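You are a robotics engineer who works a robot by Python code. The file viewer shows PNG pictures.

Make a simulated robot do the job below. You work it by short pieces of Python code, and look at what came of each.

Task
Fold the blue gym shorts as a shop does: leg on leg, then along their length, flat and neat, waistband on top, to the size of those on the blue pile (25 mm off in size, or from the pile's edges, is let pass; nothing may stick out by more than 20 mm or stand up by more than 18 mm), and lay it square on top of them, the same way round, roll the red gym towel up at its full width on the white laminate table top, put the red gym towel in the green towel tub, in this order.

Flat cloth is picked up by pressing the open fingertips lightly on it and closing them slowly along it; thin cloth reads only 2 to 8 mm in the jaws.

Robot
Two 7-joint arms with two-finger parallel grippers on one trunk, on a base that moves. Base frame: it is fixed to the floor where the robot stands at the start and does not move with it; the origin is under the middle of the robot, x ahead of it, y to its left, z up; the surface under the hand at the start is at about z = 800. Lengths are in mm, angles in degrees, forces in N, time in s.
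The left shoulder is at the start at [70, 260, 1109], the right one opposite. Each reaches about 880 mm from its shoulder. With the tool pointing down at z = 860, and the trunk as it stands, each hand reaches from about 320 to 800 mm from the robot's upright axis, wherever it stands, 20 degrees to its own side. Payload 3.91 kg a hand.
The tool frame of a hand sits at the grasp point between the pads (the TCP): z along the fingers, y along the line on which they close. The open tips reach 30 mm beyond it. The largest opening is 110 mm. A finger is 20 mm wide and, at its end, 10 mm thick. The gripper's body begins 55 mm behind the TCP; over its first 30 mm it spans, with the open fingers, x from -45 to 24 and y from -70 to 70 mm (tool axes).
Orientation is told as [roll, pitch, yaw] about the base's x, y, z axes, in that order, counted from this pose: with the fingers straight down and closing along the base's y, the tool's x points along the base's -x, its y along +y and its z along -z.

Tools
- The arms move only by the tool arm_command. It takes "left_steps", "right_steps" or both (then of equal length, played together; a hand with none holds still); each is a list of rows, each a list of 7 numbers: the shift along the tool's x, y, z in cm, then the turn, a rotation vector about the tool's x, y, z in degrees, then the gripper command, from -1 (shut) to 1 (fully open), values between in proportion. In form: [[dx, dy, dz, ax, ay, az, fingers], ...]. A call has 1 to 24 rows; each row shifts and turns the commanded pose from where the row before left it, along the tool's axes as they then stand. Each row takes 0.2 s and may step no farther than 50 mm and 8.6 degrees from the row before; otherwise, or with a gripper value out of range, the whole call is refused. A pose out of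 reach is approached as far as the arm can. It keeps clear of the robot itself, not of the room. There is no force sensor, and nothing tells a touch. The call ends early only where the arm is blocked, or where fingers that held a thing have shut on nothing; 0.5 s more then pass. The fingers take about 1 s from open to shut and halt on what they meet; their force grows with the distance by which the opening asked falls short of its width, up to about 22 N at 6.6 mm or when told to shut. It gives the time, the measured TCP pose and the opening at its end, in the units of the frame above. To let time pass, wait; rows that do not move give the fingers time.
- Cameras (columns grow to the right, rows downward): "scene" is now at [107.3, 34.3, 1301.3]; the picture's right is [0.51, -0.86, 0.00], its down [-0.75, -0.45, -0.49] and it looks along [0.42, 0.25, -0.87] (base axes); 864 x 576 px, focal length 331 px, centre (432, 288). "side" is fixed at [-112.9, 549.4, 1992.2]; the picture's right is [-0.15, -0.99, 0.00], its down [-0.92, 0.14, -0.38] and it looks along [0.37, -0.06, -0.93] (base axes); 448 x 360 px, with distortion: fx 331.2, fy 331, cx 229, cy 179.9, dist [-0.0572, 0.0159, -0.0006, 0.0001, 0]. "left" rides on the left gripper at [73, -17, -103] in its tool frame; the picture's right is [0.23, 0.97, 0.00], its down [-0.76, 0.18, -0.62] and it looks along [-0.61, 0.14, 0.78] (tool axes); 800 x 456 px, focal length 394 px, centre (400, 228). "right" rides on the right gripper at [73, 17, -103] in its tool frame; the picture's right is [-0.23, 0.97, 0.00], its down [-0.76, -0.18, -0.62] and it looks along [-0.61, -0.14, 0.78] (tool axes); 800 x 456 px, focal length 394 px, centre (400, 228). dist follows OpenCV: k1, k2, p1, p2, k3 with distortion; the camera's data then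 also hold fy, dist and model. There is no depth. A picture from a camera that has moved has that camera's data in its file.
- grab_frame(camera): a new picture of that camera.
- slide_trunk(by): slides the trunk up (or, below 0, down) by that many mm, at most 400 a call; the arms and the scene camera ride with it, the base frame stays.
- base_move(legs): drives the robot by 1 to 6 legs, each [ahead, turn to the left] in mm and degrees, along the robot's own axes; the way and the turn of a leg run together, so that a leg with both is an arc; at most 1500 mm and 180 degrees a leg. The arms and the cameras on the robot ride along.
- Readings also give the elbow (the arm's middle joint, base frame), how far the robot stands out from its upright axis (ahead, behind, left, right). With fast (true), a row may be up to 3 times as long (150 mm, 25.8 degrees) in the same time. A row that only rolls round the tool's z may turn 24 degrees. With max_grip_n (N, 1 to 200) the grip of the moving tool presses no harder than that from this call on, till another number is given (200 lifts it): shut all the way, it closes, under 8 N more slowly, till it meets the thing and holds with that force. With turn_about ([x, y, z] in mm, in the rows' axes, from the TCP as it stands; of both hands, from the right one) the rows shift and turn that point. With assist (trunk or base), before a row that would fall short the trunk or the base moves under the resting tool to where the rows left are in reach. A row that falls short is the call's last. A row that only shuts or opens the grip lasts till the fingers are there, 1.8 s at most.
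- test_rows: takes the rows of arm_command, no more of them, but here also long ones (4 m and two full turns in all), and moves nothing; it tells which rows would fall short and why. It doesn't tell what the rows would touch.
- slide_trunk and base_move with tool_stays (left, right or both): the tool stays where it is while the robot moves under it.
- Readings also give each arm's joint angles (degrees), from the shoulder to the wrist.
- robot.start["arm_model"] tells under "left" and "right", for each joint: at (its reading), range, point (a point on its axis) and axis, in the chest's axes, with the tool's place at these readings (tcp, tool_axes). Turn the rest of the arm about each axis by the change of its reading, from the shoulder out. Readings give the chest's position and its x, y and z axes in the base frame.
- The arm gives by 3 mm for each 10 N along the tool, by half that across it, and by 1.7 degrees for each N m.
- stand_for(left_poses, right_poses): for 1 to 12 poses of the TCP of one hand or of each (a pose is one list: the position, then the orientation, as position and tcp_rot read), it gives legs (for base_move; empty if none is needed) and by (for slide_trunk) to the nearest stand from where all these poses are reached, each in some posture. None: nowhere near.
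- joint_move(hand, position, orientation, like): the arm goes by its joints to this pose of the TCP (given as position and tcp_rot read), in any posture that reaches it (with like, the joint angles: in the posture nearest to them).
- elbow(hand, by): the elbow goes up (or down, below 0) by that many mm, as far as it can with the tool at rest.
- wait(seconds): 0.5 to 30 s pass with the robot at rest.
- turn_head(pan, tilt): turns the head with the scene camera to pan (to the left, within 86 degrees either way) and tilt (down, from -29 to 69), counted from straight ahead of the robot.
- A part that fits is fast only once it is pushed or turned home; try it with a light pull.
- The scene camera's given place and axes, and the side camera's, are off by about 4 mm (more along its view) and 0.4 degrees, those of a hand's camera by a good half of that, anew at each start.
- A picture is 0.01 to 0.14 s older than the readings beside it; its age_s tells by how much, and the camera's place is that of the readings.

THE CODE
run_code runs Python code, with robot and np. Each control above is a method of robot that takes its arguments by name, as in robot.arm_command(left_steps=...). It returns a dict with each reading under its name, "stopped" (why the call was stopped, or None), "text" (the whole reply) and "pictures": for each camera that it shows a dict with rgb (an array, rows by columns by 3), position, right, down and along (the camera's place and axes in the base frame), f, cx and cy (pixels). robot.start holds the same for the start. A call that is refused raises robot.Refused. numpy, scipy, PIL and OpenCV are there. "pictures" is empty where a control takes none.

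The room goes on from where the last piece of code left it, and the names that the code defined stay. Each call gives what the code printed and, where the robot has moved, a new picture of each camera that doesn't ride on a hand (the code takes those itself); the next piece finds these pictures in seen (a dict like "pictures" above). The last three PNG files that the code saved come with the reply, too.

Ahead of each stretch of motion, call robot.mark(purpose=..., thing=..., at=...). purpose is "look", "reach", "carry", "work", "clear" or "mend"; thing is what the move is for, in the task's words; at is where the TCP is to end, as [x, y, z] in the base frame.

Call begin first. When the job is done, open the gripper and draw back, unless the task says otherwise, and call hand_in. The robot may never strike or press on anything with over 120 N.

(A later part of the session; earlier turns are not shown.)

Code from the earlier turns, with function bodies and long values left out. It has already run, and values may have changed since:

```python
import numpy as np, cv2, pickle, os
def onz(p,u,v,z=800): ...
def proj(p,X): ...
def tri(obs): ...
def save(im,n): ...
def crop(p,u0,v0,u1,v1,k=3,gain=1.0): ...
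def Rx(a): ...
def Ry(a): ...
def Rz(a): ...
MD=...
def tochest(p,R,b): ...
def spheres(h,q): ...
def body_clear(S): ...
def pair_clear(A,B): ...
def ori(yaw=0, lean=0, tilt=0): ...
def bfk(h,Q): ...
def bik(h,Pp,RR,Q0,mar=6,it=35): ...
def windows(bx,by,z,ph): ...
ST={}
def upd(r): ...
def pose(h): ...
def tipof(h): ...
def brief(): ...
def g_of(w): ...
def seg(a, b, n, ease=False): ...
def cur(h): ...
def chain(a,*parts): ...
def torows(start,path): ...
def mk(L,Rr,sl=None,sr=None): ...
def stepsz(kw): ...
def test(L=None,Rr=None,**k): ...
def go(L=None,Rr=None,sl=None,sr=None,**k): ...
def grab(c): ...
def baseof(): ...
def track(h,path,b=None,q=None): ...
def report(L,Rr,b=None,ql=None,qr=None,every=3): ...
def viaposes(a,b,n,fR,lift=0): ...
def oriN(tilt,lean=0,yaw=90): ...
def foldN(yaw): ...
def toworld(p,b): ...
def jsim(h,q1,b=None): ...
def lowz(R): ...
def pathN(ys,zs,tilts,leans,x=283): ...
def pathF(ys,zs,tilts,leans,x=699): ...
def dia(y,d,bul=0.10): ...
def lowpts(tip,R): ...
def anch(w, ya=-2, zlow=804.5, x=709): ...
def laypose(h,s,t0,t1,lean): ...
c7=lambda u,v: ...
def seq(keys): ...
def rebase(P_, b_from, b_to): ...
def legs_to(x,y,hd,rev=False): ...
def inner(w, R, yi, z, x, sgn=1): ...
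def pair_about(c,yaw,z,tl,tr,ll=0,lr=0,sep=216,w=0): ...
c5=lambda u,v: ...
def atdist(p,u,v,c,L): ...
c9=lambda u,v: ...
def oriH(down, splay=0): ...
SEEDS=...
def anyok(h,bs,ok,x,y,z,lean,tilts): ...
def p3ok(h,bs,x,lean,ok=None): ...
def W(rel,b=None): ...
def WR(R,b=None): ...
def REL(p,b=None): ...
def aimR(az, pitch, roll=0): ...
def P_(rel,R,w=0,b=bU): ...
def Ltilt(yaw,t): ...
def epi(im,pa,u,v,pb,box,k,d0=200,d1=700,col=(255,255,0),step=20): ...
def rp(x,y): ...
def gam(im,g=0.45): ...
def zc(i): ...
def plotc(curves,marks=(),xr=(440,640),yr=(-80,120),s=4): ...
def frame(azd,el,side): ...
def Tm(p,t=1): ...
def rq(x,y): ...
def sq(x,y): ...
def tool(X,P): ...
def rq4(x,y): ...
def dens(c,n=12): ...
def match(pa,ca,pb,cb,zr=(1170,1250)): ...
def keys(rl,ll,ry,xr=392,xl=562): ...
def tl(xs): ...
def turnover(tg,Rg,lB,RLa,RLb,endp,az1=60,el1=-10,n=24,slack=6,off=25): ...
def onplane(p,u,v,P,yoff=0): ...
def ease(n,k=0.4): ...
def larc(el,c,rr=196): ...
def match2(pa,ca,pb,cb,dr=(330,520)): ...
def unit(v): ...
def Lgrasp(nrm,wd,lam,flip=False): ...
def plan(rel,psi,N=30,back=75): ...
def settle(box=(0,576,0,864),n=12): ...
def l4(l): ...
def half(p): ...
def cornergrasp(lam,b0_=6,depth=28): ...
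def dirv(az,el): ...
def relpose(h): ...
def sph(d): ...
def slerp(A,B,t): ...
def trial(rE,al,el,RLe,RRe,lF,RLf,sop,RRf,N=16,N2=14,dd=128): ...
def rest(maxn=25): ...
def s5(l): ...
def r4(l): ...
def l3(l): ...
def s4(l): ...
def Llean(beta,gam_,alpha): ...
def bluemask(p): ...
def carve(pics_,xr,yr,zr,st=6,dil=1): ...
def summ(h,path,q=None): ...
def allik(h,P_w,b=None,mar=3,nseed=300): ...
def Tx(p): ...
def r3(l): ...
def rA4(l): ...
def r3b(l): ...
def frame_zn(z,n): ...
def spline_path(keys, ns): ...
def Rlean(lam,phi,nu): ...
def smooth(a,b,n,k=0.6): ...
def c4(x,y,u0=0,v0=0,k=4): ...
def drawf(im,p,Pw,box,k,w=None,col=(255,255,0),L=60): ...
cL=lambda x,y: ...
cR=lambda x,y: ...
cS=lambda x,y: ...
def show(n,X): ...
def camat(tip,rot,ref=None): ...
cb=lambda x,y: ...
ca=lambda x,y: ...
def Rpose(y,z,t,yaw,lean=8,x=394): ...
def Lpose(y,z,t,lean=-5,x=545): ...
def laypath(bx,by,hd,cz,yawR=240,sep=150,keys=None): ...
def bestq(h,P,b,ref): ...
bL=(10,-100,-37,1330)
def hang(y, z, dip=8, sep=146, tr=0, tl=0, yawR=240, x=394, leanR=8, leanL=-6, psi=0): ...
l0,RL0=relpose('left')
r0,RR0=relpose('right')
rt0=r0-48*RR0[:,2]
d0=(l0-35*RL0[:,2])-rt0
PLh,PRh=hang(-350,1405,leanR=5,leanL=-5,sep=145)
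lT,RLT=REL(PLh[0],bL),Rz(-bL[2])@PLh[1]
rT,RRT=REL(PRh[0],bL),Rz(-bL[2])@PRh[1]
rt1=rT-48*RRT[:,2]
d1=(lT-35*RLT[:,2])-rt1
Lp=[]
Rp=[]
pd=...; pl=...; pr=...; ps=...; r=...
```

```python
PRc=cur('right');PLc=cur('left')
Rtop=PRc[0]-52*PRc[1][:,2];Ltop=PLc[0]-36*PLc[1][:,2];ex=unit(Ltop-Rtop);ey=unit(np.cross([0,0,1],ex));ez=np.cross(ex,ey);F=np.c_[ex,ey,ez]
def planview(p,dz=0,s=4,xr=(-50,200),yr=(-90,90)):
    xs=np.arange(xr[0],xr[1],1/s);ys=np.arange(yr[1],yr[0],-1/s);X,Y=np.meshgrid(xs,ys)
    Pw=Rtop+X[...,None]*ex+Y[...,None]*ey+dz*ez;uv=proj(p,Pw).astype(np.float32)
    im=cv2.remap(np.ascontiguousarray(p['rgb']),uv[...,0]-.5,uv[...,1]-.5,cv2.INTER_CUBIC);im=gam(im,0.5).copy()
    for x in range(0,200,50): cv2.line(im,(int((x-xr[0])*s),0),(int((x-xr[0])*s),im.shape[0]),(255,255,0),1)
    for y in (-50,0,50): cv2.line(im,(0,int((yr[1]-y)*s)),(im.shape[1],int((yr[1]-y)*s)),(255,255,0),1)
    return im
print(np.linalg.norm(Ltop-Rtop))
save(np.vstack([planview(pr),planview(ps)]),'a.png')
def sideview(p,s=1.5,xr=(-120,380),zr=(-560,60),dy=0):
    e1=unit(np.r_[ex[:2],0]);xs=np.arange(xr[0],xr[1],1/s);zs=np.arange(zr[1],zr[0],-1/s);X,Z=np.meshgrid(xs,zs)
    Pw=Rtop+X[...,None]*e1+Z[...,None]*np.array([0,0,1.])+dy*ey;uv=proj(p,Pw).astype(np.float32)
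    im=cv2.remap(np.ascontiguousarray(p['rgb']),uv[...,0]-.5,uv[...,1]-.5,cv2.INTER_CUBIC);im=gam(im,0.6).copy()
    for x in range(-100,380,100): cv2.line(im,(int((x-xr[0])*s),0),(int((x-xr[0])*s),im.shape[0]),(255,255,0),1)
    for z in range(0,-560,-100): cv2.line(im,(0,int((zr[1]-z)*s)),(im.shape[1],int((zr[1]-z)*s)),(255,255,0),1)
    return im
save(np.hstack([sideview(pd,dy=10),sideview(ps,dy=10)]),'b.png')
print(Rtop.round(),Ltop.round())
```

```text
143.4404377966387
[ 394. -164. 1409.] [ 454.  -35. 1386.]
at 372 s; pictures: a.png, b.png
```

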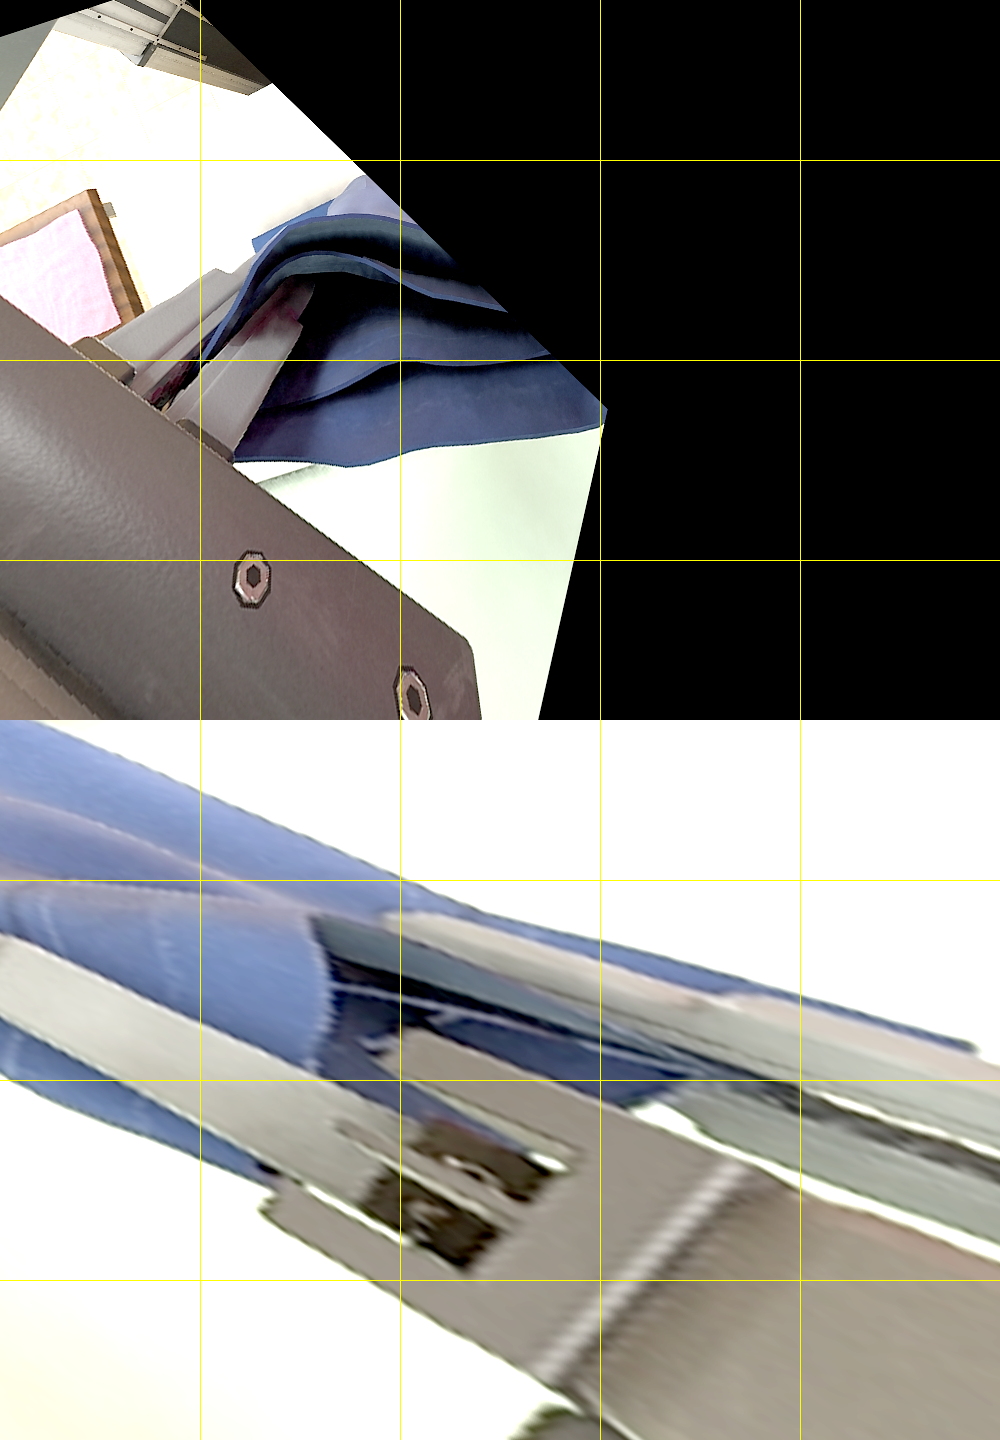

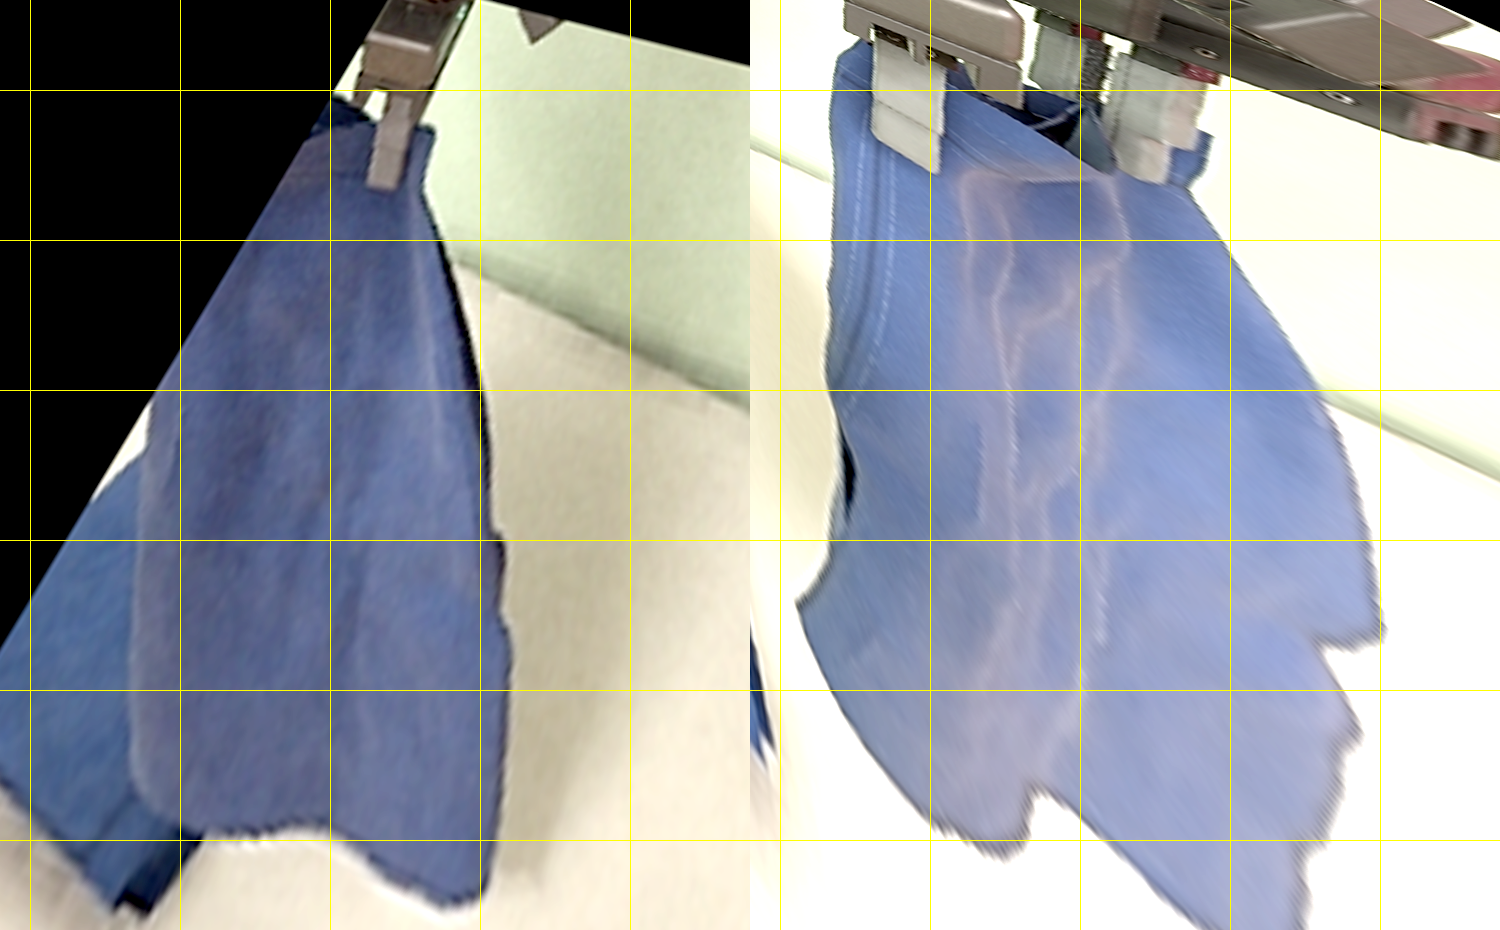

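```python
ZP=828.;X0=397.;YH=-305.
def lay(sc,dip,dy,dz=0,sep=153,yawR=240,tr=0,tl=0,leanR=4,leanL=-4):
    d=np.radians(dip);t=np.array([np.cos(d),-np.sin(d),0])
    E=np.array([X0,YH-(479-sc),ZP])+sc*np.sin(d)*t+[0,dy,sc*np.cos(d)+dz]
    return hang(E[1],E[2],dip=dip,sep=sep,x=E[0],psi=-dip,yawR=yawR,tr=tr,tl=tl,leanR=leanR,leanL=leanL)
def back(y,z,tr,tl,sep=153,yawR=240): return hang(y,z,dip=0,sep=sep,x=X0,yawR=yawR,tr=tr,tl=tl,leanR=4,leanL=-4)
def fullpath(yawR=240):
    K=[lay(545,8,-15,yawR=yawR),lay(524,8,0,yawR=yawR),lay(490,8,-25,yawR=yawR),lay(450,7,-35,yawR=yawR),lay(380,4,-30,yawR=yawR),lay(300,0,-15,yawR=yawR,tl=-4),
       back(-430,1085,-6,-15,yawR=yawR),back(-340,1000,-10,-25,yawR=yawR),back(-262,892,-10,-30,yawR=yawR)]
    Lp=[K[0][0]]+chain(K[0][0],*[(k[0],3) for k in K[1:]]);Rp=[K[0][1]]+chain(K[0][1],*[(k[1],3) for k in K[1:]])
    return Lp,Rp
Lp,Rp=fullpath()
for i in range(0,25,3): print(i,Lp[i][0].round(),Rp[i][0].round())
def score(b,Lp,Rp):
    out=[]
    for h,Pp in(('left',Lp),('right',Rp)):
        q=bestq(h,Pp[0],b,np.array(ST[h+'_joint angles']))
        if q is None: out.append('none');continue
        a=track(h,Pp,b,q);m=MD[h]['rng'];Q=np.array([x for x,e in a])
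        mar=np.minimum(Q-m[:,0],m[:,1]-Q);i,j=np.unravel_index(mar.argmin(),mar.shape)
        out.append('err %d mar %d(J%d@%d) body %d'%(max(e for x,e in a),mar.min(),j+1,i,min(body_clear(spheres(h,x)) for x in Q)))
    return out
for b in [(10,-100,-37,1330),(10,-100,-37,1380),(10,-150,-30,1380),(10,-200,-25,1380),(10,-200,-20,1380),(10,-250,-17,1380),(10,-300,-10,1380),(10,-50,-42,1380),(3,-404,0,1380)]:
    print(b,score(b,Lp,Rp))
```

```text
0 [ 615. -285. 1312.] [ 469. -264. 1320.]
3 [ 612. -290. 1291.] [ 466. -270. 1299.]
6 [ 607. -349. 1258.] [ 461. -328. 1265.]
9 [ 596. -393. 1222.] [ 449. -375. 1227.]
12 [ 571. -446. 1162.] [ 423. -436. 1159.]
15 [ 548. -501. 1093.] [ 400. -499. 1080.]
18 [ 548. -439. 1051.] [ 400. -435. 1037.]
21 [ 548. -355.  968.] [ 400. -348.  953.]
24 [ 548. -279.  862.] [ 400. -270.  845.]
(10, -100, -37, 1330) ['none', 'none']
(10, -100, -37, 1380) ['err 1 mar 2(J3@9) body 22', 'none']
(10, -150, -30, 1380) ['err 0 mar 3(J3@9) body 19', 'none']
(10, -200, -25, 1380) ['err 0 mar 6(J3@0) body 22', 'none']
(10, -200, -20, 1380) ['none', 'none']
(10, -250, -17, 1380) ['none', 'none']
(10, -300, -10, 1380) ['none', 'none']
(10, -50, -42, 1380) ['none', 'none']
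(3, -404, 0, 1380) ['none', 'none']
at 372 s; pictures: none, as the robot has not moved
```

```python
print({k:v for k,v in ST.items() if 'stand' in k or 'out' in k})
print(ST['text'][:1500])
save(gam(crop(pd,328,190,448,340,8),0.6),'a.png')
save(np.vstack([gam(pl['rgb'],0.8)[:300],gam(pr['rgb'],0.8)[:300]]),'b.png')
```

```text
{'stands out': [660.0, 280.0, 330.0, 320.0], "left joints allow a turn about the tool's z of": [200.0, -170.0], "right joints allow a turn about the tool's z of": [270.0, -110.0], 'left hand out of reach, approached as far as the arm can': 'row 2 (row 2: joint 3 at its end (1 is at the shoulder); short by 6.0 mm and 3.0 degrees)'}
time_s: 370.5
left_position: [453.0, -36.5, 1380.3]
left_tcp_rot: [-0.3, -13.2, -114.9]
left_grip_width: 5.8
left_joint angles: [137.7, 2.2, -146.1, 76.2, -36.7, 70.0, 29.7]
left_elbow: [189.0, -18.0, 1661.0]
right_position: [393.7, -164.7, 1387.4]
right_tcp_rot: [-2.6, -1.1, -55.3]
right_grip_width: 3.5
right_joint angles: [140.1, -8.1, -115.4, 85.9, -61.3, 54.2, -91.8]
right_elbow: [367.0, -417.0, 1675.0]
left joints allow a turn about the tool's z of: [200.0, -170.0]
right joints allow a turn about the tool's z of: [270.0, -110.0]
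trunk travel left (down, up): [-909.0, 31.0]
robot x, y, heading: [3.4, -404.4, 27.6]
stands out: [660.0, 280.0, 330.0, 320.0]
chest position: [2.5, -404.7, 1398.8]
chest axes: [[0.887, 0.4617, -0.0004], [-0.4617, 0.887, -0.0001], [0.0003, 0.0003, 1.0]]
head pan, tilt: [-22.0, 55.0]
at 372 s; pictures: a.png, b.png
```

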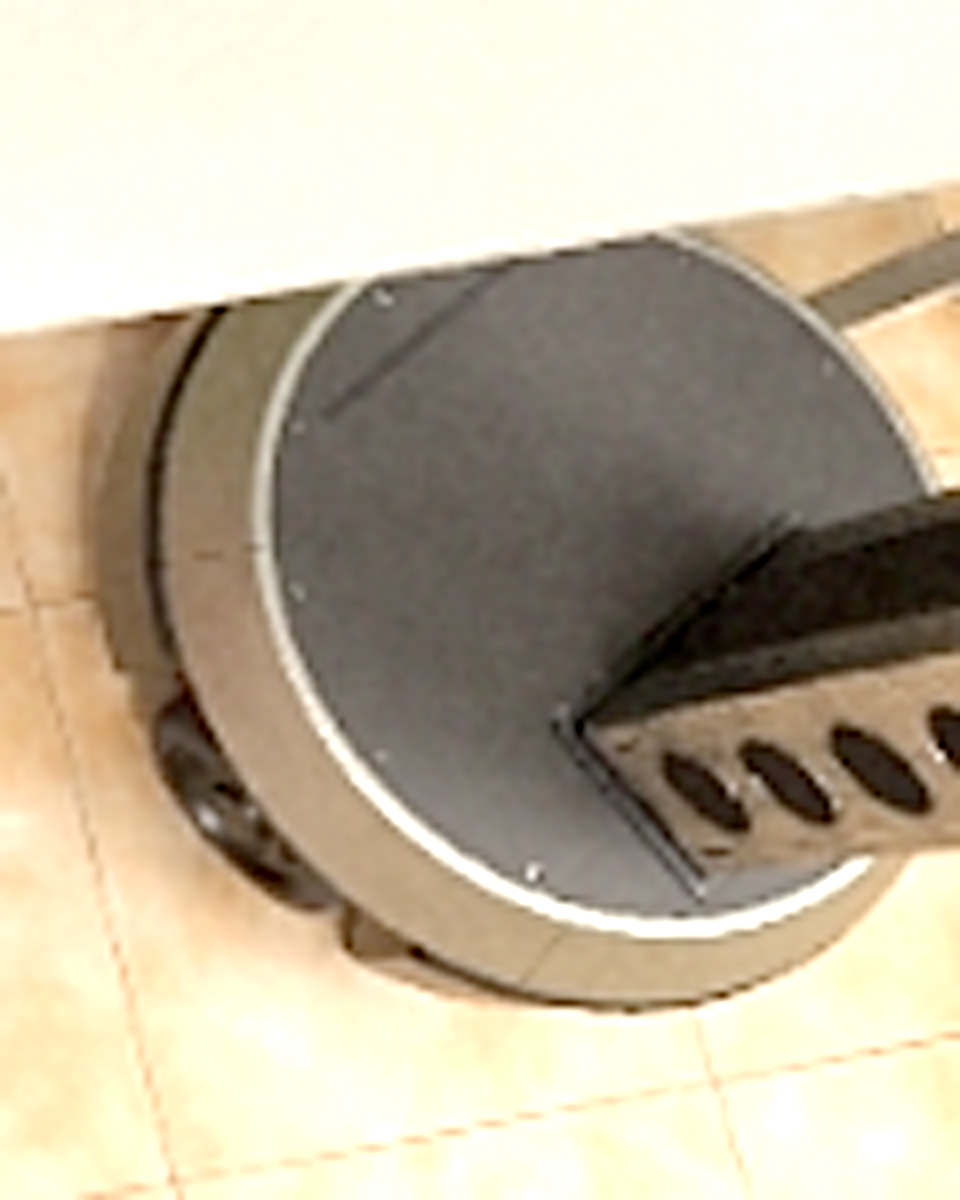

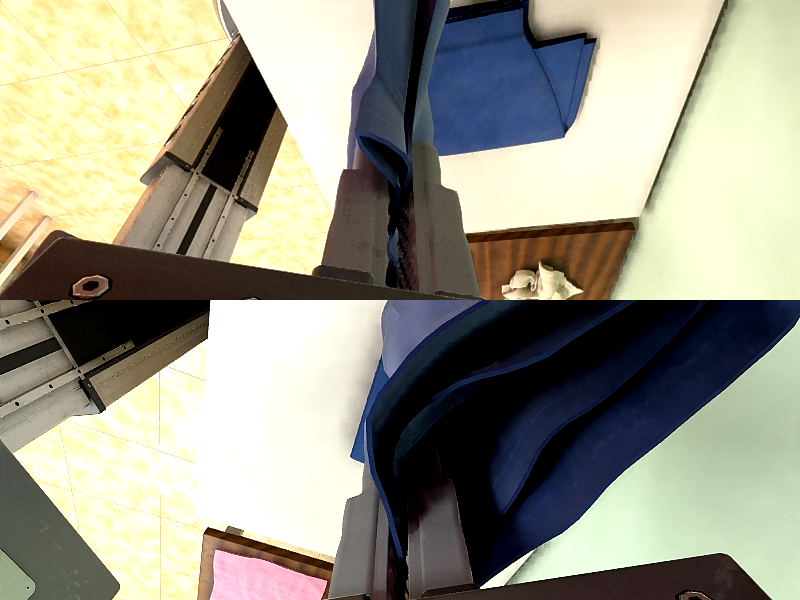

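```python
X,e=tri([(pl,255,212),(pr,104,111)]);print('column top right corner',REL(X).round(),e)
X,e=tri([(pl,232,196),(pr,80,80)]);print('column top right inner',REL(X).round(),e)
for z in (200,250,300):
    print(z,[REL(onz(pd,328+x/8,190+y/8,z)).round()[:2].tolist() for x,y in[(575,725),(785,525),(710,875),(270,540),(660,935),(660,232)]])
```

```text
column top right corner [-35. -89. 927.] [5.4, 5.4]
column top right inner [-82. -50. 884.] [8.1, 8.1]
200 [[-70.0, 79.0], [-66.0, -136.0], [-190.0, 76.0], [141.0, 158.0], [-196.0, 130.0], [129.0, -220.0]]
250 [[-58.0, 101.0], [-54.0, -107.0], [-175.0, 99.0], [146.0, 178.0], [-181.0, 152.0], [135.0, -189.0]]
300 [[-47.0, 124.0], [-43.0, -78.0], [-161.0, 122.0], [152.0, 199.0], [-166.0, 173.0], [140.0, -158.0]]
at 372 s; pictures: none, as the robot has not moved
```

```python
def feas2(h,items,mar=4,bc=3):
    Pp=[];RR=[]
    for tip,R,b in items:
        p,Rc=tochest(np.array(tip)-30*R[:,2],R,b);Pp.append(p);RR.append(Rc)
    k=len(SEEDS);Pp=np.repeat(Pp,k,0);RR=np.repeat(RR,k,0);Q0=np.tile(SEEDS,(len(items),1))
    Q,e=bik(h,Pp,RR,Q0,mar);ok=e<1.5
    for i in np.where(ok)[0]: ok[i]=body_clear(spheres(h,Q[i]))>bc
    return ok.reshape(-1,k).any(1)
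HD=np.arange(-50,31,3)
keysP=dict(A=lay(530,8,0),M=lay(450,7,-35),B=lay(300,0,-15,tl=-4),D=back(-340,1000,-10,-25),F=back(-262,892,-10,-30))
for bx,by in [(70,-400),(70,-300),(60,-200),(50,-100),(10,-400),(10,-200)]:
    print('=== base',bx,by);print(' '*7+''.join('|' if h in(-50,-20,1,10) else ' ' for h in HD),' marks -50,-20,1,10')
    for nm,(a,c) in keysP.items():
        for cz in ((1330,1410) if nm in'AM' else (1330,) if nm=='B' else (1200,1330)):
            okR=feas2('right',[(c[0],c[1],(bx,by,hd,cz)) for hd in HD]);okL=feas2('left',[(a[0],a[1],(bx,by,hd,cz)) for hd in HD])
            w=HD[okR&okL]
            print(nm,cz,''.join('#' if a_ and b_ else 'r' if a_ else 'l' if b_ else '.' for a_,b_ in zip(okR,okL)),(int(w.min()),int(w.max())) if len(w) else '')
```

```text
=== base 70 -400
       |         |      |  |        marks -50,-20,1,10
A 1330 .......lllllllllll..rrrrrrr 
A 1410 .....lllllllllllll###rrrrrr (4, 10)
M 1330 lllllllllllll#####rrrrrrrrr (-11, 1)
M 1410 llllllllllll#######rrrrrrrr (-14, 4)
B 1330 lllll############ll........ (-35, -2)
D 1200 .......llllllllll########## (1, 28)
D 1330 .lllllllllllllllll######### (4, 28)
F 1200 llllllllllllllllllllll##### (16, 28)
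F 1330 llllllllllllllllllllll##### (16, 28)
=== base 70 -300
       |         |      |  |        marks -50,-20,1,10
A 1330 ...llllllllllll#rrrrrrrrrrr (-5, -5)
A 1410 .llllllllllll#####rrrrrrrrr (-11, 1)
M 1330 llllllll#######rrrrrrrrr... (-26, -8)
M 1410 lllllll#########rrrrrr..... (-29, -5)
B 1330 ##############............. (-50, -11)
D 1200 ....lllllll##########llll.. (-17, 10)
D 1330 lllllllllllll###########r.. (-11, 19)
F 1200 ...llllllllllllll########## (1, 28)
F 1330 lllllllllllllllll#########r (1, 25)
=== base 60 -200
       |         |      |  |        marks -50,-20,1,10
A 1330 lllllllllll#rrrrrrrrrrrrrrr (-17, -17)
A 1410 lllllllll######rrrrrrrrrrr. (-23, -8)
M 1330 lllll######rrrrrrrrrrr..... (-35, -20)
M 1410 lll#########rrrrrrrr....... (-41, -17)
B 1330 ##########rrrr............. (-50, -23)
D 1200 lllll############llll...... (-35, -2)
D 1330 llllll##############....... (-32, 7)
F 1200 lllllllllll############l... (-17, 16)
F 1330 lllllllllll############rrrr (-17, 16)
=== base 50 -100
       |         |      |  |        marks -50,-20,1,10
A 1330 lllllll.rrrrrrrrrrrrrrrrrr. 
A 1410 llllll####rrrrrrrrrrrrrr... (-32, -23)
M 1330 lll###rrrrrrrrrrrrrrrr..... (-41, -35)
M 1410 l#######rrrrrrrrrrrr....... (-47, -29)
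B 1330 ######rrrrrrrrrrr.......... (-50, -35)
D 1200 l##############l........... (-47, -8)
D 1330 l###############rr......... (-47, -5)
F 1200 lllll##############l....... (-35, 4)
F 1330 lllll##############rrrrrrrr (-35, 4)
=== base 10 -400
       |         |      |  |        marks -50,-20,1,10
A 1330 .....................rrrrrr 
A 1410 ......lllllllllll..rrrrrrrr 
M 1330 ..llllllllllll##rrrrrrrrrrr (-8, -5)
M 1410 llllllllllll######rrrrrrrrr (-14, 1)
B 1330 llllll###########rrr....... (-32, -2)
D 1200 llllllllllllllll##########r (-2, 25)
D 1330 lllllllllllllllll########rr (1, 22)
F 1200 lllllllllllllllllllll###### (13, 28)
F 1330 lllllllllllllllllllll#####r (13, 25)
=== base 10 -200
       |         |      |  |        marks -50,-20,1,10
A 1330 ..lllll.....rrrrrrrrrrrrrrr 
A 1410 lllllllllll#rrrrrrrrrrrrrrr (-17, -17)
M 1330 llllll###rrrrrrrrrrrrrrrr.. (-32, -26)
M 1410 lllll#####rrrrrrrrrrrrrr... (-35, -23)
B 1330 #########rrrrrrrrr......... (-50, -26)
D 1200 llllll##############....... (-32, 7)
D 1330 lllllll############rrrr.... (-29, 4)
F 1200 lllllllllll############rr.. (-17, 16)
F 1330 lllllllllll##########rrrrrr (-17, 10)
at 372 s; pictures: none, as the robot has not moved
```

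```python
def pathAB(trA=8,tlA=0,tlB=-6,yawR=240):
    K=[lay(545,8,-15,tr=trA,tl=tlA,yawR=yawR),lay(524,8,0,tr=trA,tl=tlA,yawR=yawR),lay(490,8,-25,tr=trA,tl=tlA,yawR=yawR),lay(450,7,-35,tr=trA,tl=tlA,yawR=yawR),lay(380,4,-30,tr=trA/2,tl=(tlA+tlB)/2,yawR=yawR),lay(300,0,-15,tl=tlB,yawR=yawR),
       back(-430,1085,-4,-15,yawR=yawR)]
    return [K[0][0]]+chain(K[0][0],*[(k[0],3) for k in K[1:]]),[K[0][1]]+chain(K[0][1],*[(k[1],3) for k in K[1:]])
def bestq(h,P,b,ref):
    m=MD[h];p,Rc=tochest(P[0]-30*P[1][:,2],P[1],b)
    Q0=np.vstack([ref,ref+np.random.normal(0,15,(40,7))]);Q0=np.clip(Q0,m['rng'][:,0]+3,m['rng'][:,1]-3)
    Q,e=bik(h,np.repeat(p[None],len(Q0),0),np.repeat(Rc[None],len(Q0),0),Q0,3);Q=Q[e<1]
    if len(Q)==0: return None
    sc=[np.abs(q-ref).sum()-5*min(body_clear(spheres(h,q)),15) for q in Q];return Q[int(np.argmin(sc))]
for b in [(75,-387,hd,cz) for hd in(-4,0,4) for cz in(1399,1425)]:
    for tr,tl,tb in[(5,0,-6),(12,-5,-10)]:
        print(b,tr,tl,score(b,*pathAB(tr,tl,tb)))
```

```text
(75, -387, -4, 1399) 5 0 ['err 0 mar 7(J3@0) body 31', 'err 0 mar 6(J2@0) body -9']
(75, -387, -4, 1399) 12 -5 ['err 0 mar 8(J3@0) body 37', 'err 0 mar 6(J4@15) body 3']
(75, -387, -4, 1425) 5 0 ['err 0 mar 8(J3@0) body 32', 'err 0 mar 5(J2@0) body -6']
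(75, -387, -4, 1425) 12 -5 ['err 0 mar 8(J3@0) body 38', 'err 0 mar 8(J4@15) body 6']
(75, -387, 0, 1399) 5 0 ['err 0 mar 7(J3@0) body 20', 'err 0 mar 2(J4@15) body 0']
(75, -387, 0, 1399) 12 -5 ['err 0 mar 7(J3@0) body 29', 'err 0 mar 3(J4@15) body 12']
(75, -387, 0, 1425) 5 0 ['err 0 mar 7(J3@0) body 24', 'err 0 mar 4(J4@15) body 3']
(75, -387, 0, 1425) 12 -5 ['err 0 mar 7(J3@0) body 30', 'err 0 mar 4(J4@15) body 14']
(75, -387, 4, 1399) 5 0 ['err 0 mar 3(J2@15) body 9', 'err 59 mar 2(J3@15) body 9']
(75, -387, 4, 1399) 12 -5 ['err 0 mar 6(J2@15) body 18', 'err 59 mar 2(J4@14) body 18']
(75, -387, 4, 1425) 5 0 ['err 0 mar 3(J2@15) body 13', 'err 0 mar 2(J4@15) body 11']
(75, -387, 4, 1425) 12 -5 ['err 0 mar 6(J2@15) body 21', 'err 0 mar 2(J4@15) body 20']
at 372 s; pictures: none, as the robot has not moved
```

```python
for b in [(bx,-404+(bx-3)*0.24,hd,1420) for bx in(35,50,62) for hd in(-4,-1,2)]:
    print(np.round(b),score(b,*pathAB(10,-5,-10)))
```

```text
[  35. -396.   -4. 1420.] ['err 0 mar 7(J3@0) body 38', 'err 0 mar 6(J2@0) body -2']
[ 3.50e+01 -3.96e+02 -1.00e+00  1.42e+03] ['err 0 mar 6(J3@0) body 30', 'err 0 mar 9(J2@0) body 4']
[  35. -396.    2. 1420.] ['err 0 mar 5(J3@0) body 21', 'err 0 mar 10(J4@15) body 11']
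[  50. -393.   -4. 1420.] ['err 0 mar 7(J3@0) body 38', 'err 0 mar 7(J2@0) body -1']
[ 5.00e+01 -3.93e+02 -1.00e+00  1.42e+03] ['err 0 mar 7(J3@0) body 32', 'err 0 mar 10(J4@15) body 6']
[  50. -393.    2. 1420.] ['err 0 mar 6(J3@0) body 23', 'err 0 mar 7(J4@15) body 13']
[  62. -390.   -4. 1420.] ['err 0 mar 8(J3@0) body 38', 'err 0 mar 8(J2@0) body 0']
[ 6.20e+01 -3.90e+02 -1.00e+00  1.42e+03] ['err 0 mar 7(J3@0) body 32', 'err 0 mar 7(J4@15) body 8']
[  62. -390.    2. 1420.] ['err 0 mar 7(J3@0) body 24', 'err 0 mar 5(J4@15) body 14']
at 372 s; pictures: none, as the robot has not moved
```

```python
PA=lay(565,8,-28,tr=8,tl=-4)
robot.mark(purpose='carry',thing='blue gym shorts',at=[float(v) for v in (PA[1][0]-30*PA[1][1][:,2])])
r=upd(robot.base_move(legs=[[43,-25.6]]));brief()
def pairpath(A0,A1,n,k=0.7):
    # A=(L,R) world poses; keeps the separation of the top-edge points smooth
    rt0=A0[1][0]-48*A0[1][1][:,2];rt1=A1[1][0]-48*A1[1][1][:,2]
    d0=A0[0][0]-35*A0[0][1][:,2]-rt0;d1=A1[0][0]-35*A1[0][1][:,2]-rt1;Lp=[];Rp=[]
    for t in ease(n,k):
        Rr_=slerp(A0[1][1],A1[1][1],t);Rl_=slerp(A0[0][1],A1[0][1],t);rt=rt0*(1-t)+rt1*t
        dd=unit(unit(d0)*(1-t)+unit(d1)*t)*(np.linalg.norm(d0)*(1-t)+np.linalg.norm(d1)*t)
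        Rp.append((rt+48*Rr_[:,2],Rr_,A1[1][2]));Lp.append((rt+dd+35*Rl_[:,2],Rl_,A1[0][2]))
    return Lp,Rp
Lp,Rp=pairpath((cur('left'),cur('right')),PA,14)
report(Lp,Rp,every=4);r=test(Lp,Rp);print(Lp[-1][0].round(),Rp[-1][0].round())
```

```text
t 374.5 stopped None base [42.7, -396.1, 2.6] chest z 1398.8
  left tip [ 602.1 -253.2 1351. ] rot [-0.1, -13.3, -140.1] w 5.8 q [137.5, 2.2, -146.2, 76.1, -36.5, 70.1, 29.4]
  right tip [ 497.1 -340.9 1357.6] rot [-2.7, -1.2, -80.4] w 3.5 q [140.1, -8.1, -115.3, 85.8, -61.4, 54.3, -91.5]
0 [136, 3, -142, 74, -47, 70, 20] 0 [140, -9, -116, 85, -60, 55, -89] 0 pair 46 body 37 6
4 [130, -2, -139, 61, -69, 71, -13] 0 [139, -10, -114, 84, -58, 54, -73] 0 pair 32 body 30 5
8 [128, -8, -145, 55, -71, 76, -35] 1 [136, -10, -110, 83, -56, 51, -51] 0 pair -10 body 20 4
12 [128, -10, -145, 55, -72, 76, -48] 1 [135, -11, -108, 83, -55, 47, -35] 0 pair -33 body 17 2
13 [128, -10, -145, 55, -72, 76, -49] 1 [135, -12, -107, 83, -55, 47, -33] 0 pair -35 body 16 2
left_steps 14 max mm 4.7 max deg 4.6
right_steps 14 max mm 8.6 max deg 4.6
right hand would fall short: row 9, 10 (row 9: the arm would meet the other arm; short by 4.0 mm and 2.0 degrees; another posture of the arm reaches the last pose; with assist the robot looks for a place from which the rows are in reach)
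[ 617. -280. 1332.] [ 472. -251. 1340.]
at 375 s; pictures: scene, side
```

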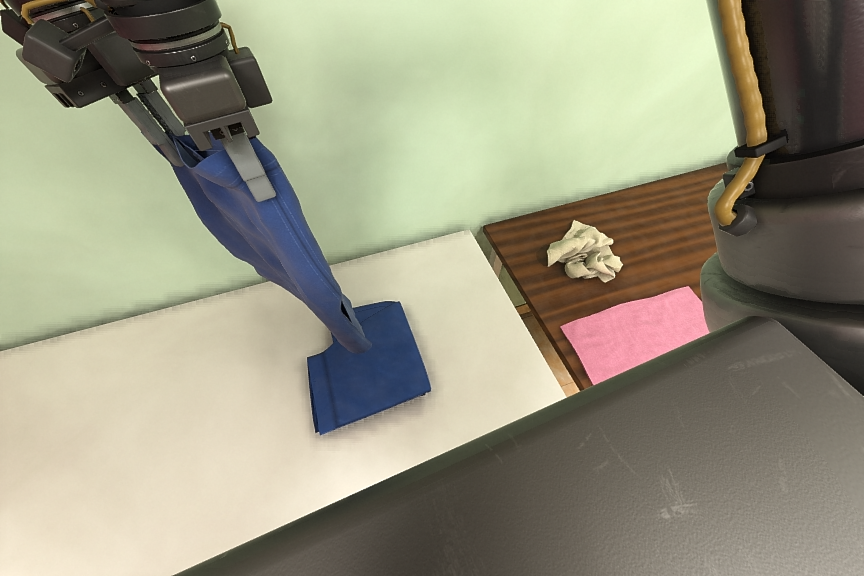

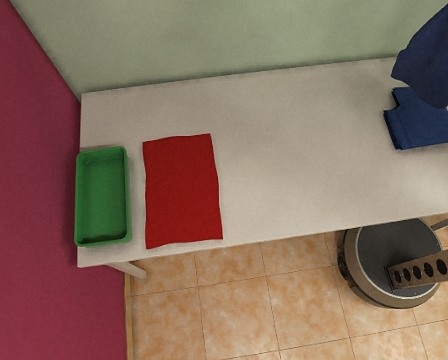

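```python
ql,qr=report(Lp,Rp,every=20)
Sa,Sc=spheres('left',ql),spheres('right',qr);D=np.linalg.norm(Sa[:,None,:3]-Sc[None,:,:3],axis=2)-Sa[:,None,3]-Sc[None,:,3];i,j=np.unravel_index(D.argmin(),D.shape);print(i,j,Sa[i].round(),Sc[j].round())
def score2(b,Lp,Rp):
    qs={};txt=''
    for h,Pp in(('left',Lp),('right',Rp)):
        q=bestq(h,Pp[0],b,np.array(ST[h+'_joint angles']))
        if q is None: return None,'none '+h
        a=track(h,Pp,b,q);qs[h]=a
    res=[]
    for i in range(len(Lp)):
        Sa,Sc=spheres('left',qs['left'][i][0]),spheres('right',qs['right'][i][0])
        res.append([max(qs['left'][i][1],qs['right'][i][1]),pair_clear(Sa,Sc),body_clear(Sa),body_clear(Sc)])
    res=np.array(res)
    return res,'err %d@%d pair %d@%d bodyL %d@%d bodyR %d@%d'%(res[:,0].max(),res[:,0].argmax(),res[:,1].min(),res[:,1].argmin(),res[:,2].min(),res[:,2].argmin(),res[:,3].min(),res[:,3].argmin())
def pathAF(trA=8,tlA=0,tlB=-6,yawR=240,dip=8,n=2):
    s0=479+318*np.tan(np.radians(dip))
    K=[lay(s0+20,dip,-15,tr=trA,tl=tlA,yawR=yawR),lay(490,dip,-25,tr=trA,tl=tlA,yawR=yawR),lay(450,dip*0.87,-35,tr=trA,tl=tlA,yawR=yawR),lay(380,dip/2,-30,tr=trA/2,tl=(tlA+tlB)/2,yawR=yawR),lay(300,0,-15,tl=tlB,yawR=yawR),
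       back(-430,1085,-4,-15,yawR=yawR),back(-340,1000,-8,-25,yawR=yawR),back(-262,892,-8,-30,yawR=yawR)]
    return [K[0][0]]+chain(K[0][0],*[(k[0],n) for k in K[1:]]),[K[0][1]]+chain(K[0][1],*[(k[1],n) for k in K[1:]])
for b in [(50,-300,-12,1410),(50,-250,-18,1410),(50,-200,-22,1410),(50,-150,-27,1410),(50,-100,-32,1410),(50,-50,-36,1410),(50,0,-40,1410)]:
    for tr,tl,tb in[(0,0,-6),(10,-5,-10)]:
        print(b,tr,score2(b,*pathAF(tr,tl,tb))[1])
```

```text
0 [136, 3, -142, 74, -47, 70, 20] 0 [140, -9, -116, 85, -60, 55, -89] 0 pair 46 body 37 6
13 [128, -10, -145, 55, -72, 76, -49] 1 [135, -12, -107, 83, -55, 47, -33] 0 pair -35 body 16 2
7 10 [477. 144. 183.  50.] [445.  93. 159.  50.]
(50, -300, -12, 1410) 0 err 6@14 pair 11@0 bodyL 26@8 bodyR -15@14
(50, -300, -12, 1410) 10 err 6@14 pair 43@0 bodyL 32@8 bodyR -15@14
(50, -250, -18, 1410) 0 err 0@14 pair 21@0 bodyL 26@8 bodyR -9@14
(50, -250, -18, 1410) 10 err 0@14 pair 50@9 bodyL 32@8 bodyR -9@14
(50, -200, -22, 1410) 0 err 0@14 pair 26@0 bodyL 21@8 bodyR -3@0
(50, -200, -22, 1410) 10 err 0@6 pair 50@9 bodyL 27@8 bodyR 0@14
(50, -150, -27, 1410) 0 err 0@6 pair 31@0 bodyL 16@8 bodyR -2@0
(50, -150, -27, 1410) 10 err 0@3 pair 50@9 bodyL 24@8 bodyR 6@14
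(50, -100, -32, 1410) 0 err 6@8 pair 35@0 bodyL 17@8 bodyR -3@0
(50, -100, -32, 1410) 10 err 0@8 pair 50@9 bodyL 20@8 bodyR 12@14
(50, -50, -36, 1410) 0 err 32@8 pair 29@2 bodyL 18@7 bodyR -2@0
(50, -50, -36, 1410) 10 err 12@8 pair 49@8 bodyL 17@8 bodyR 14@0
(50, 0, -40, 1410) 0 err 35@8 pair 24@6 bodyL 17@6 bodyR -4@0
(50, 0, -40, 1410) 10 err 22@8 pair 34@7 bodyL 18@7 bodyR 10@0
at 375 s; pictures: none, as the robot has not moved
```

```python
def hang(y,z,dip=8,sep=146,tr=0,tl=0,yawR=240,x=394,leanR=8,leanL=-6,psi=0,tc=0):
    # (x,y,z): top-edge point of the centre fold for a sheet tilted by tc; the wrists tilt about the waistband's seam (35 mm down)
    Q=Rz(psi)
    RR_=Q@Rx(tr)@Ry(dip)@ori(yawR,leanR,0);RL_=Q@Rx(tl)@Ry(dip)@ori(180,leanL,0)
    M=Q@Rx(tc)@Ry(dip);E=np.array([x,y,z],float)+M@np.array([0,0,-35.]);EL=E+M@np.array([sep,0,0.])
    return (EL,RL_,0),(E+13*RR_[:,2],RR_,0)
def back(y,z,tr,tl,sep=153,yawR=240,tc=None): return hang(y,z,dip=0,sep=sep,x=X0,yawR=yawR,tr=tr,tl=tl,leanR=4,leanL=-4,tc=(tr+tl)/2 if tc is None else tc)
def pathK(K,n=2): return [K[0][0]]+chain(K[0][0],*[(k[0],n) for k in K[1:]]),[K[0][1]]+chain(K[0][1],*[(k[1],n) for k in K[1:]])
def keysAB(trA,tlA,trB,tlB,dip=8,yawR=240):
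    s0=479+318*np.tan(np.radians(dip));f=lambda a,b,t:a+(b-a)*t
    return [lay(s0+20,dip,-15,tr=trA,tl=tlA,yawR=yawR),lay(490,dip,-25,tr=trA,tl=tlA,yawR=yawR),lay(450,dip*0.87,-35,tr=f(trA,trB,.2),tl=f(tlA,tlB,.2),yawR=yawR),lay(380,dip/2,-30,tr=f(trA,trB,.6),tl=f(tlA,tlB,.6),yawR=yawR),lay(300,0,-15,tr=trB,tl=tlB,yawR=yawR)]
b=baseof()
for a in [(12,-10,5,-15),(15,-15,8,-20),(20,-15,10,-20),(10,-20,0,-25),(20,-20,10,-25)]:
    print(a,score2(b,*pathK(keysAB(*a)))[1])
for hd in (3,10,16,22):
    for tr,tl in[(-5,-35),(-12,-45),(0,-30)]:
        K=[back(-430,1085,0,-25),back(-340,1000,tr,tl),back(-262,892,tr,tl)]
        for cz in (1399,1250):
            print(hd,tr,tl,cz,score2((b[0],b[1],hd,cz),*pathK(K))[1])
```

```text
(12, -10, 5, -15) err 0@2 pair 25@0 bodyL 28@2 bodyR 17@0
(15, -15, 8, -20) err 0@7 pair 31@0 bodyL 37@2 bodyR 22@0
(20, -15, 10, -20) err 0@1 pair 35@0 bodyL 37@2 bodyR 29@0
(10, -20, 0, -25) err 0@1 pair 34@0 bodyL 45@2 bodyR 13@0
(20, -20, 10, -25) err 0@0 pair 44@0 bodyL 45@2 bodyR 25@0
3 -5 -35 1399 err 0@4 pair 59@4 bodyL 45@0 bodyR -7@4
3 -5 -35 1250 err 7@4 pair 55@4 bodyL 34@0 bodyR 13@4
3 -12 -45 1399 err 24@4 pair 51@4 bodyL 45@0 bodyR -7@4
3 -12 -45 1250 err 30@4 pair 44@4 bodyL 34@0 bodyR 12@2
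3 0 -30 1399 err 0@3 pair 59@3 bodyL 45@0 bodyR 1@4
3 0 -30 1250 err 0@4 pair 59@4 bodyL 33@0 bodyR 16@4
10 -5 -35 1399 err 0@2 pair 59@3 bodyL 30@0 bodyR 8@4
10 -5 -35 1250 err 0@3 pair 59@3 bodyL 22@0 bodyR 20@4
10 -12 -45 1399 err 0@4 pair 57@4 bodyL 30@0 bodyR -1@4
10 -12 -45 1250 err 0@4 pair 57@4 bodyL 22@0 bodyR 15@4
10 0 -30 1399 err 0@3 pair 59@2 bodyL 30@0 bodyR 14@4
10 0 -30 1250 err 0@3 pair 59@2 bodyL 21@0 bodyR 24@4
16 -5 -35 1399 err 0@3 pair 59@2 bodyL 21@0 bodyR 19@4
16 -5 -35 1250 none right
16 -12 -45 1399 err 0@1 pair 57@4 bodyL 21@0 bodyR 11@4
16 -12 -45 1250 none right
16 0 -30 1399 err 0@1 pair 59@2 bodyL 21@0 bodyR 25@4
16 0 -30 1250 none right
22 -5 -35 1399 none left
22 -5 -35 1250 none right
22 -12 -45 1399 none left
22 -12 -45 1250 none right
22 0 -30 1399 none left
22 0 -30 1250 none right
at 375 s; pictures: none, as the robot has not moved
```

```python
PA=lay(560,8,-26,tr=13,tl=-13,sep=153)
def pairpath(A0,A1,n,k=0.7):
    f=lambda A:(A[1][0]-13*A[1][1][:,2])
    rt0,rt1=f(A0),f(A1);d0=A0[0][0]-rt0;d1=A1[0][0]-rt1;Lp=[];Rp=[]
    for t in ease(n,k):
        Rr_=slerp(A0[1][1],A1[1][1],t);Rl_=slerp(A0[0][1],A1[0][1],t);rt=rt0*(1-t)+rt1*t
        dd=unit(unit(d0)*(1-t)+unit(d1)*t)*(np.linalg.norm(d0)*(1-t)+np.linalg.norm(d1)*t)
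        Rp.append((rt+13*Rr_[:,2],Rr_,A1[1][2]));Lp.append((rt+dd,Rl_,A1[0][2]))
    print('seam-level separation',np.linalg.norm(d0).round(),np.linalg.norm(d1).round())
    return Lp,Rp
PA=lay(560,8,-26,tr=13,tl=-13,sep=150,leanR=2,leanL=-2)
print('top-edge sep',np.linalg.norm((PA[0][0]-36*PA[0][1][:,2])-(PA[1][0]-52*PA[1][1][:,2])))
Lp,Rp=pairpath((cur('left'),cur('right')),PA,14)
report(Lp,Rp,every=4);r=test(Lp,Rp);print(Lp[-1][0].round(),Rp[-1][0].round())
```

```text
top-edge sep 153.5442855528663
seam-level separation 137.0 150.0
0 [136, 3, -142, 74, -46, 69, 21] 0 [140, -9, -116, 85, -59, 55, -89] 0 pair 46 body 38 7
4 [130, 2, -135, 65, -66, 67, -8] 0 [138, -8, -113, 86, -57, 53, -72] 0 pair 41 body 38 9
8 [128, 1, -135, 63, -64, 68, -26] 0 [134, -7, -108, 87, -55, 48, -49] 0 pair 25 body 37 13
12 [128, 1, -134, 64, -63, 68, -37] 0 [131, -6, -104, 89, -52, 42, -32] 0 pair 21 body 37 16
13 [128, 1, -133, 64, -63, 67, -38] 0 [131, -6, -104, 89, -52, 42, -30] 0 pair 20 body 38 16
left_steps 14 max mm 4.6 max deg 4.7
right_steps 14 max mm 8.1 max deg 4.7
every row is in reach
[ 616. -281. 1327.] [ 468. -257. 1335.]
at 379 s; pictures: scene, side
```

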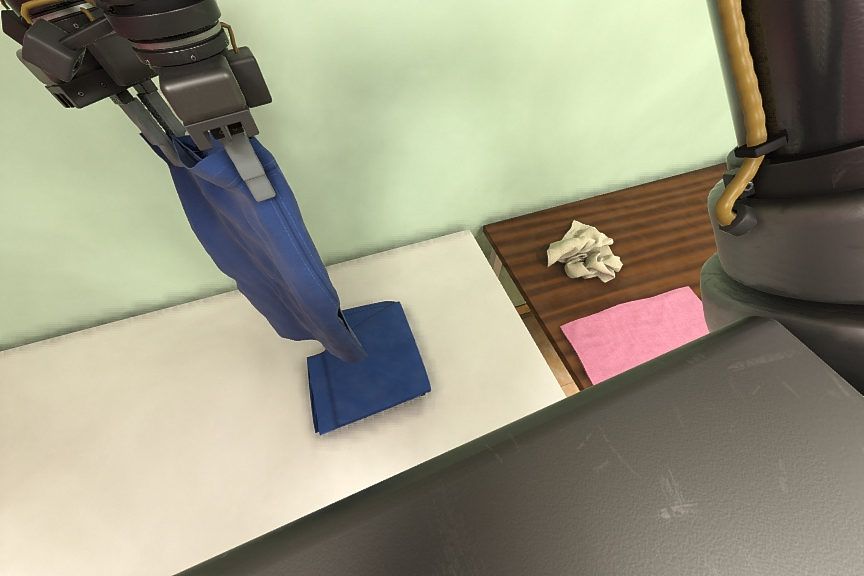

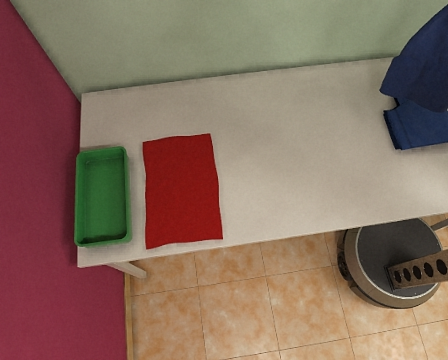

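```python
r=go(Lp,Rp)
ps=rest(); pl=grab('left'); pr=grab('right'); pd=grab('side')
save(gam(crop(ps,180,100,480,460,4),0.7),'a.png')
save(np.vstack([gam(pl['rgb'],0.5),gam(pr['rgb'],0.5)]),'b.png')
save(gam(crop(pd,338,0,448,170,8),0.7),'c.png')
```

```text
left tip - aim [-2.  -0.4 -0.3]
right tip - aim [ 2.8 -0.5 -0. ]
t 384.9 stopped None base [42.7, -396.1, 2.6] chest z 1398.5
  left tip [ 614.4 -281.3 1326.8] rot [13.1, -10.3, 169.7] w 5.8 q [131.5, 0.9, -141.9, 70.4, -40.9, 70.5, -21.7]
  right tip [ 471.2 -257.6 1335.3] rot [-11.8, 8.6, -128.1] w 3.7 q [125.8, -5.0, -95.7, 87.8, -64.2, 37.1, -35.8]
rest 2 0
at 386 s; pictures: scene, side, a.png, b.png, c.png
```

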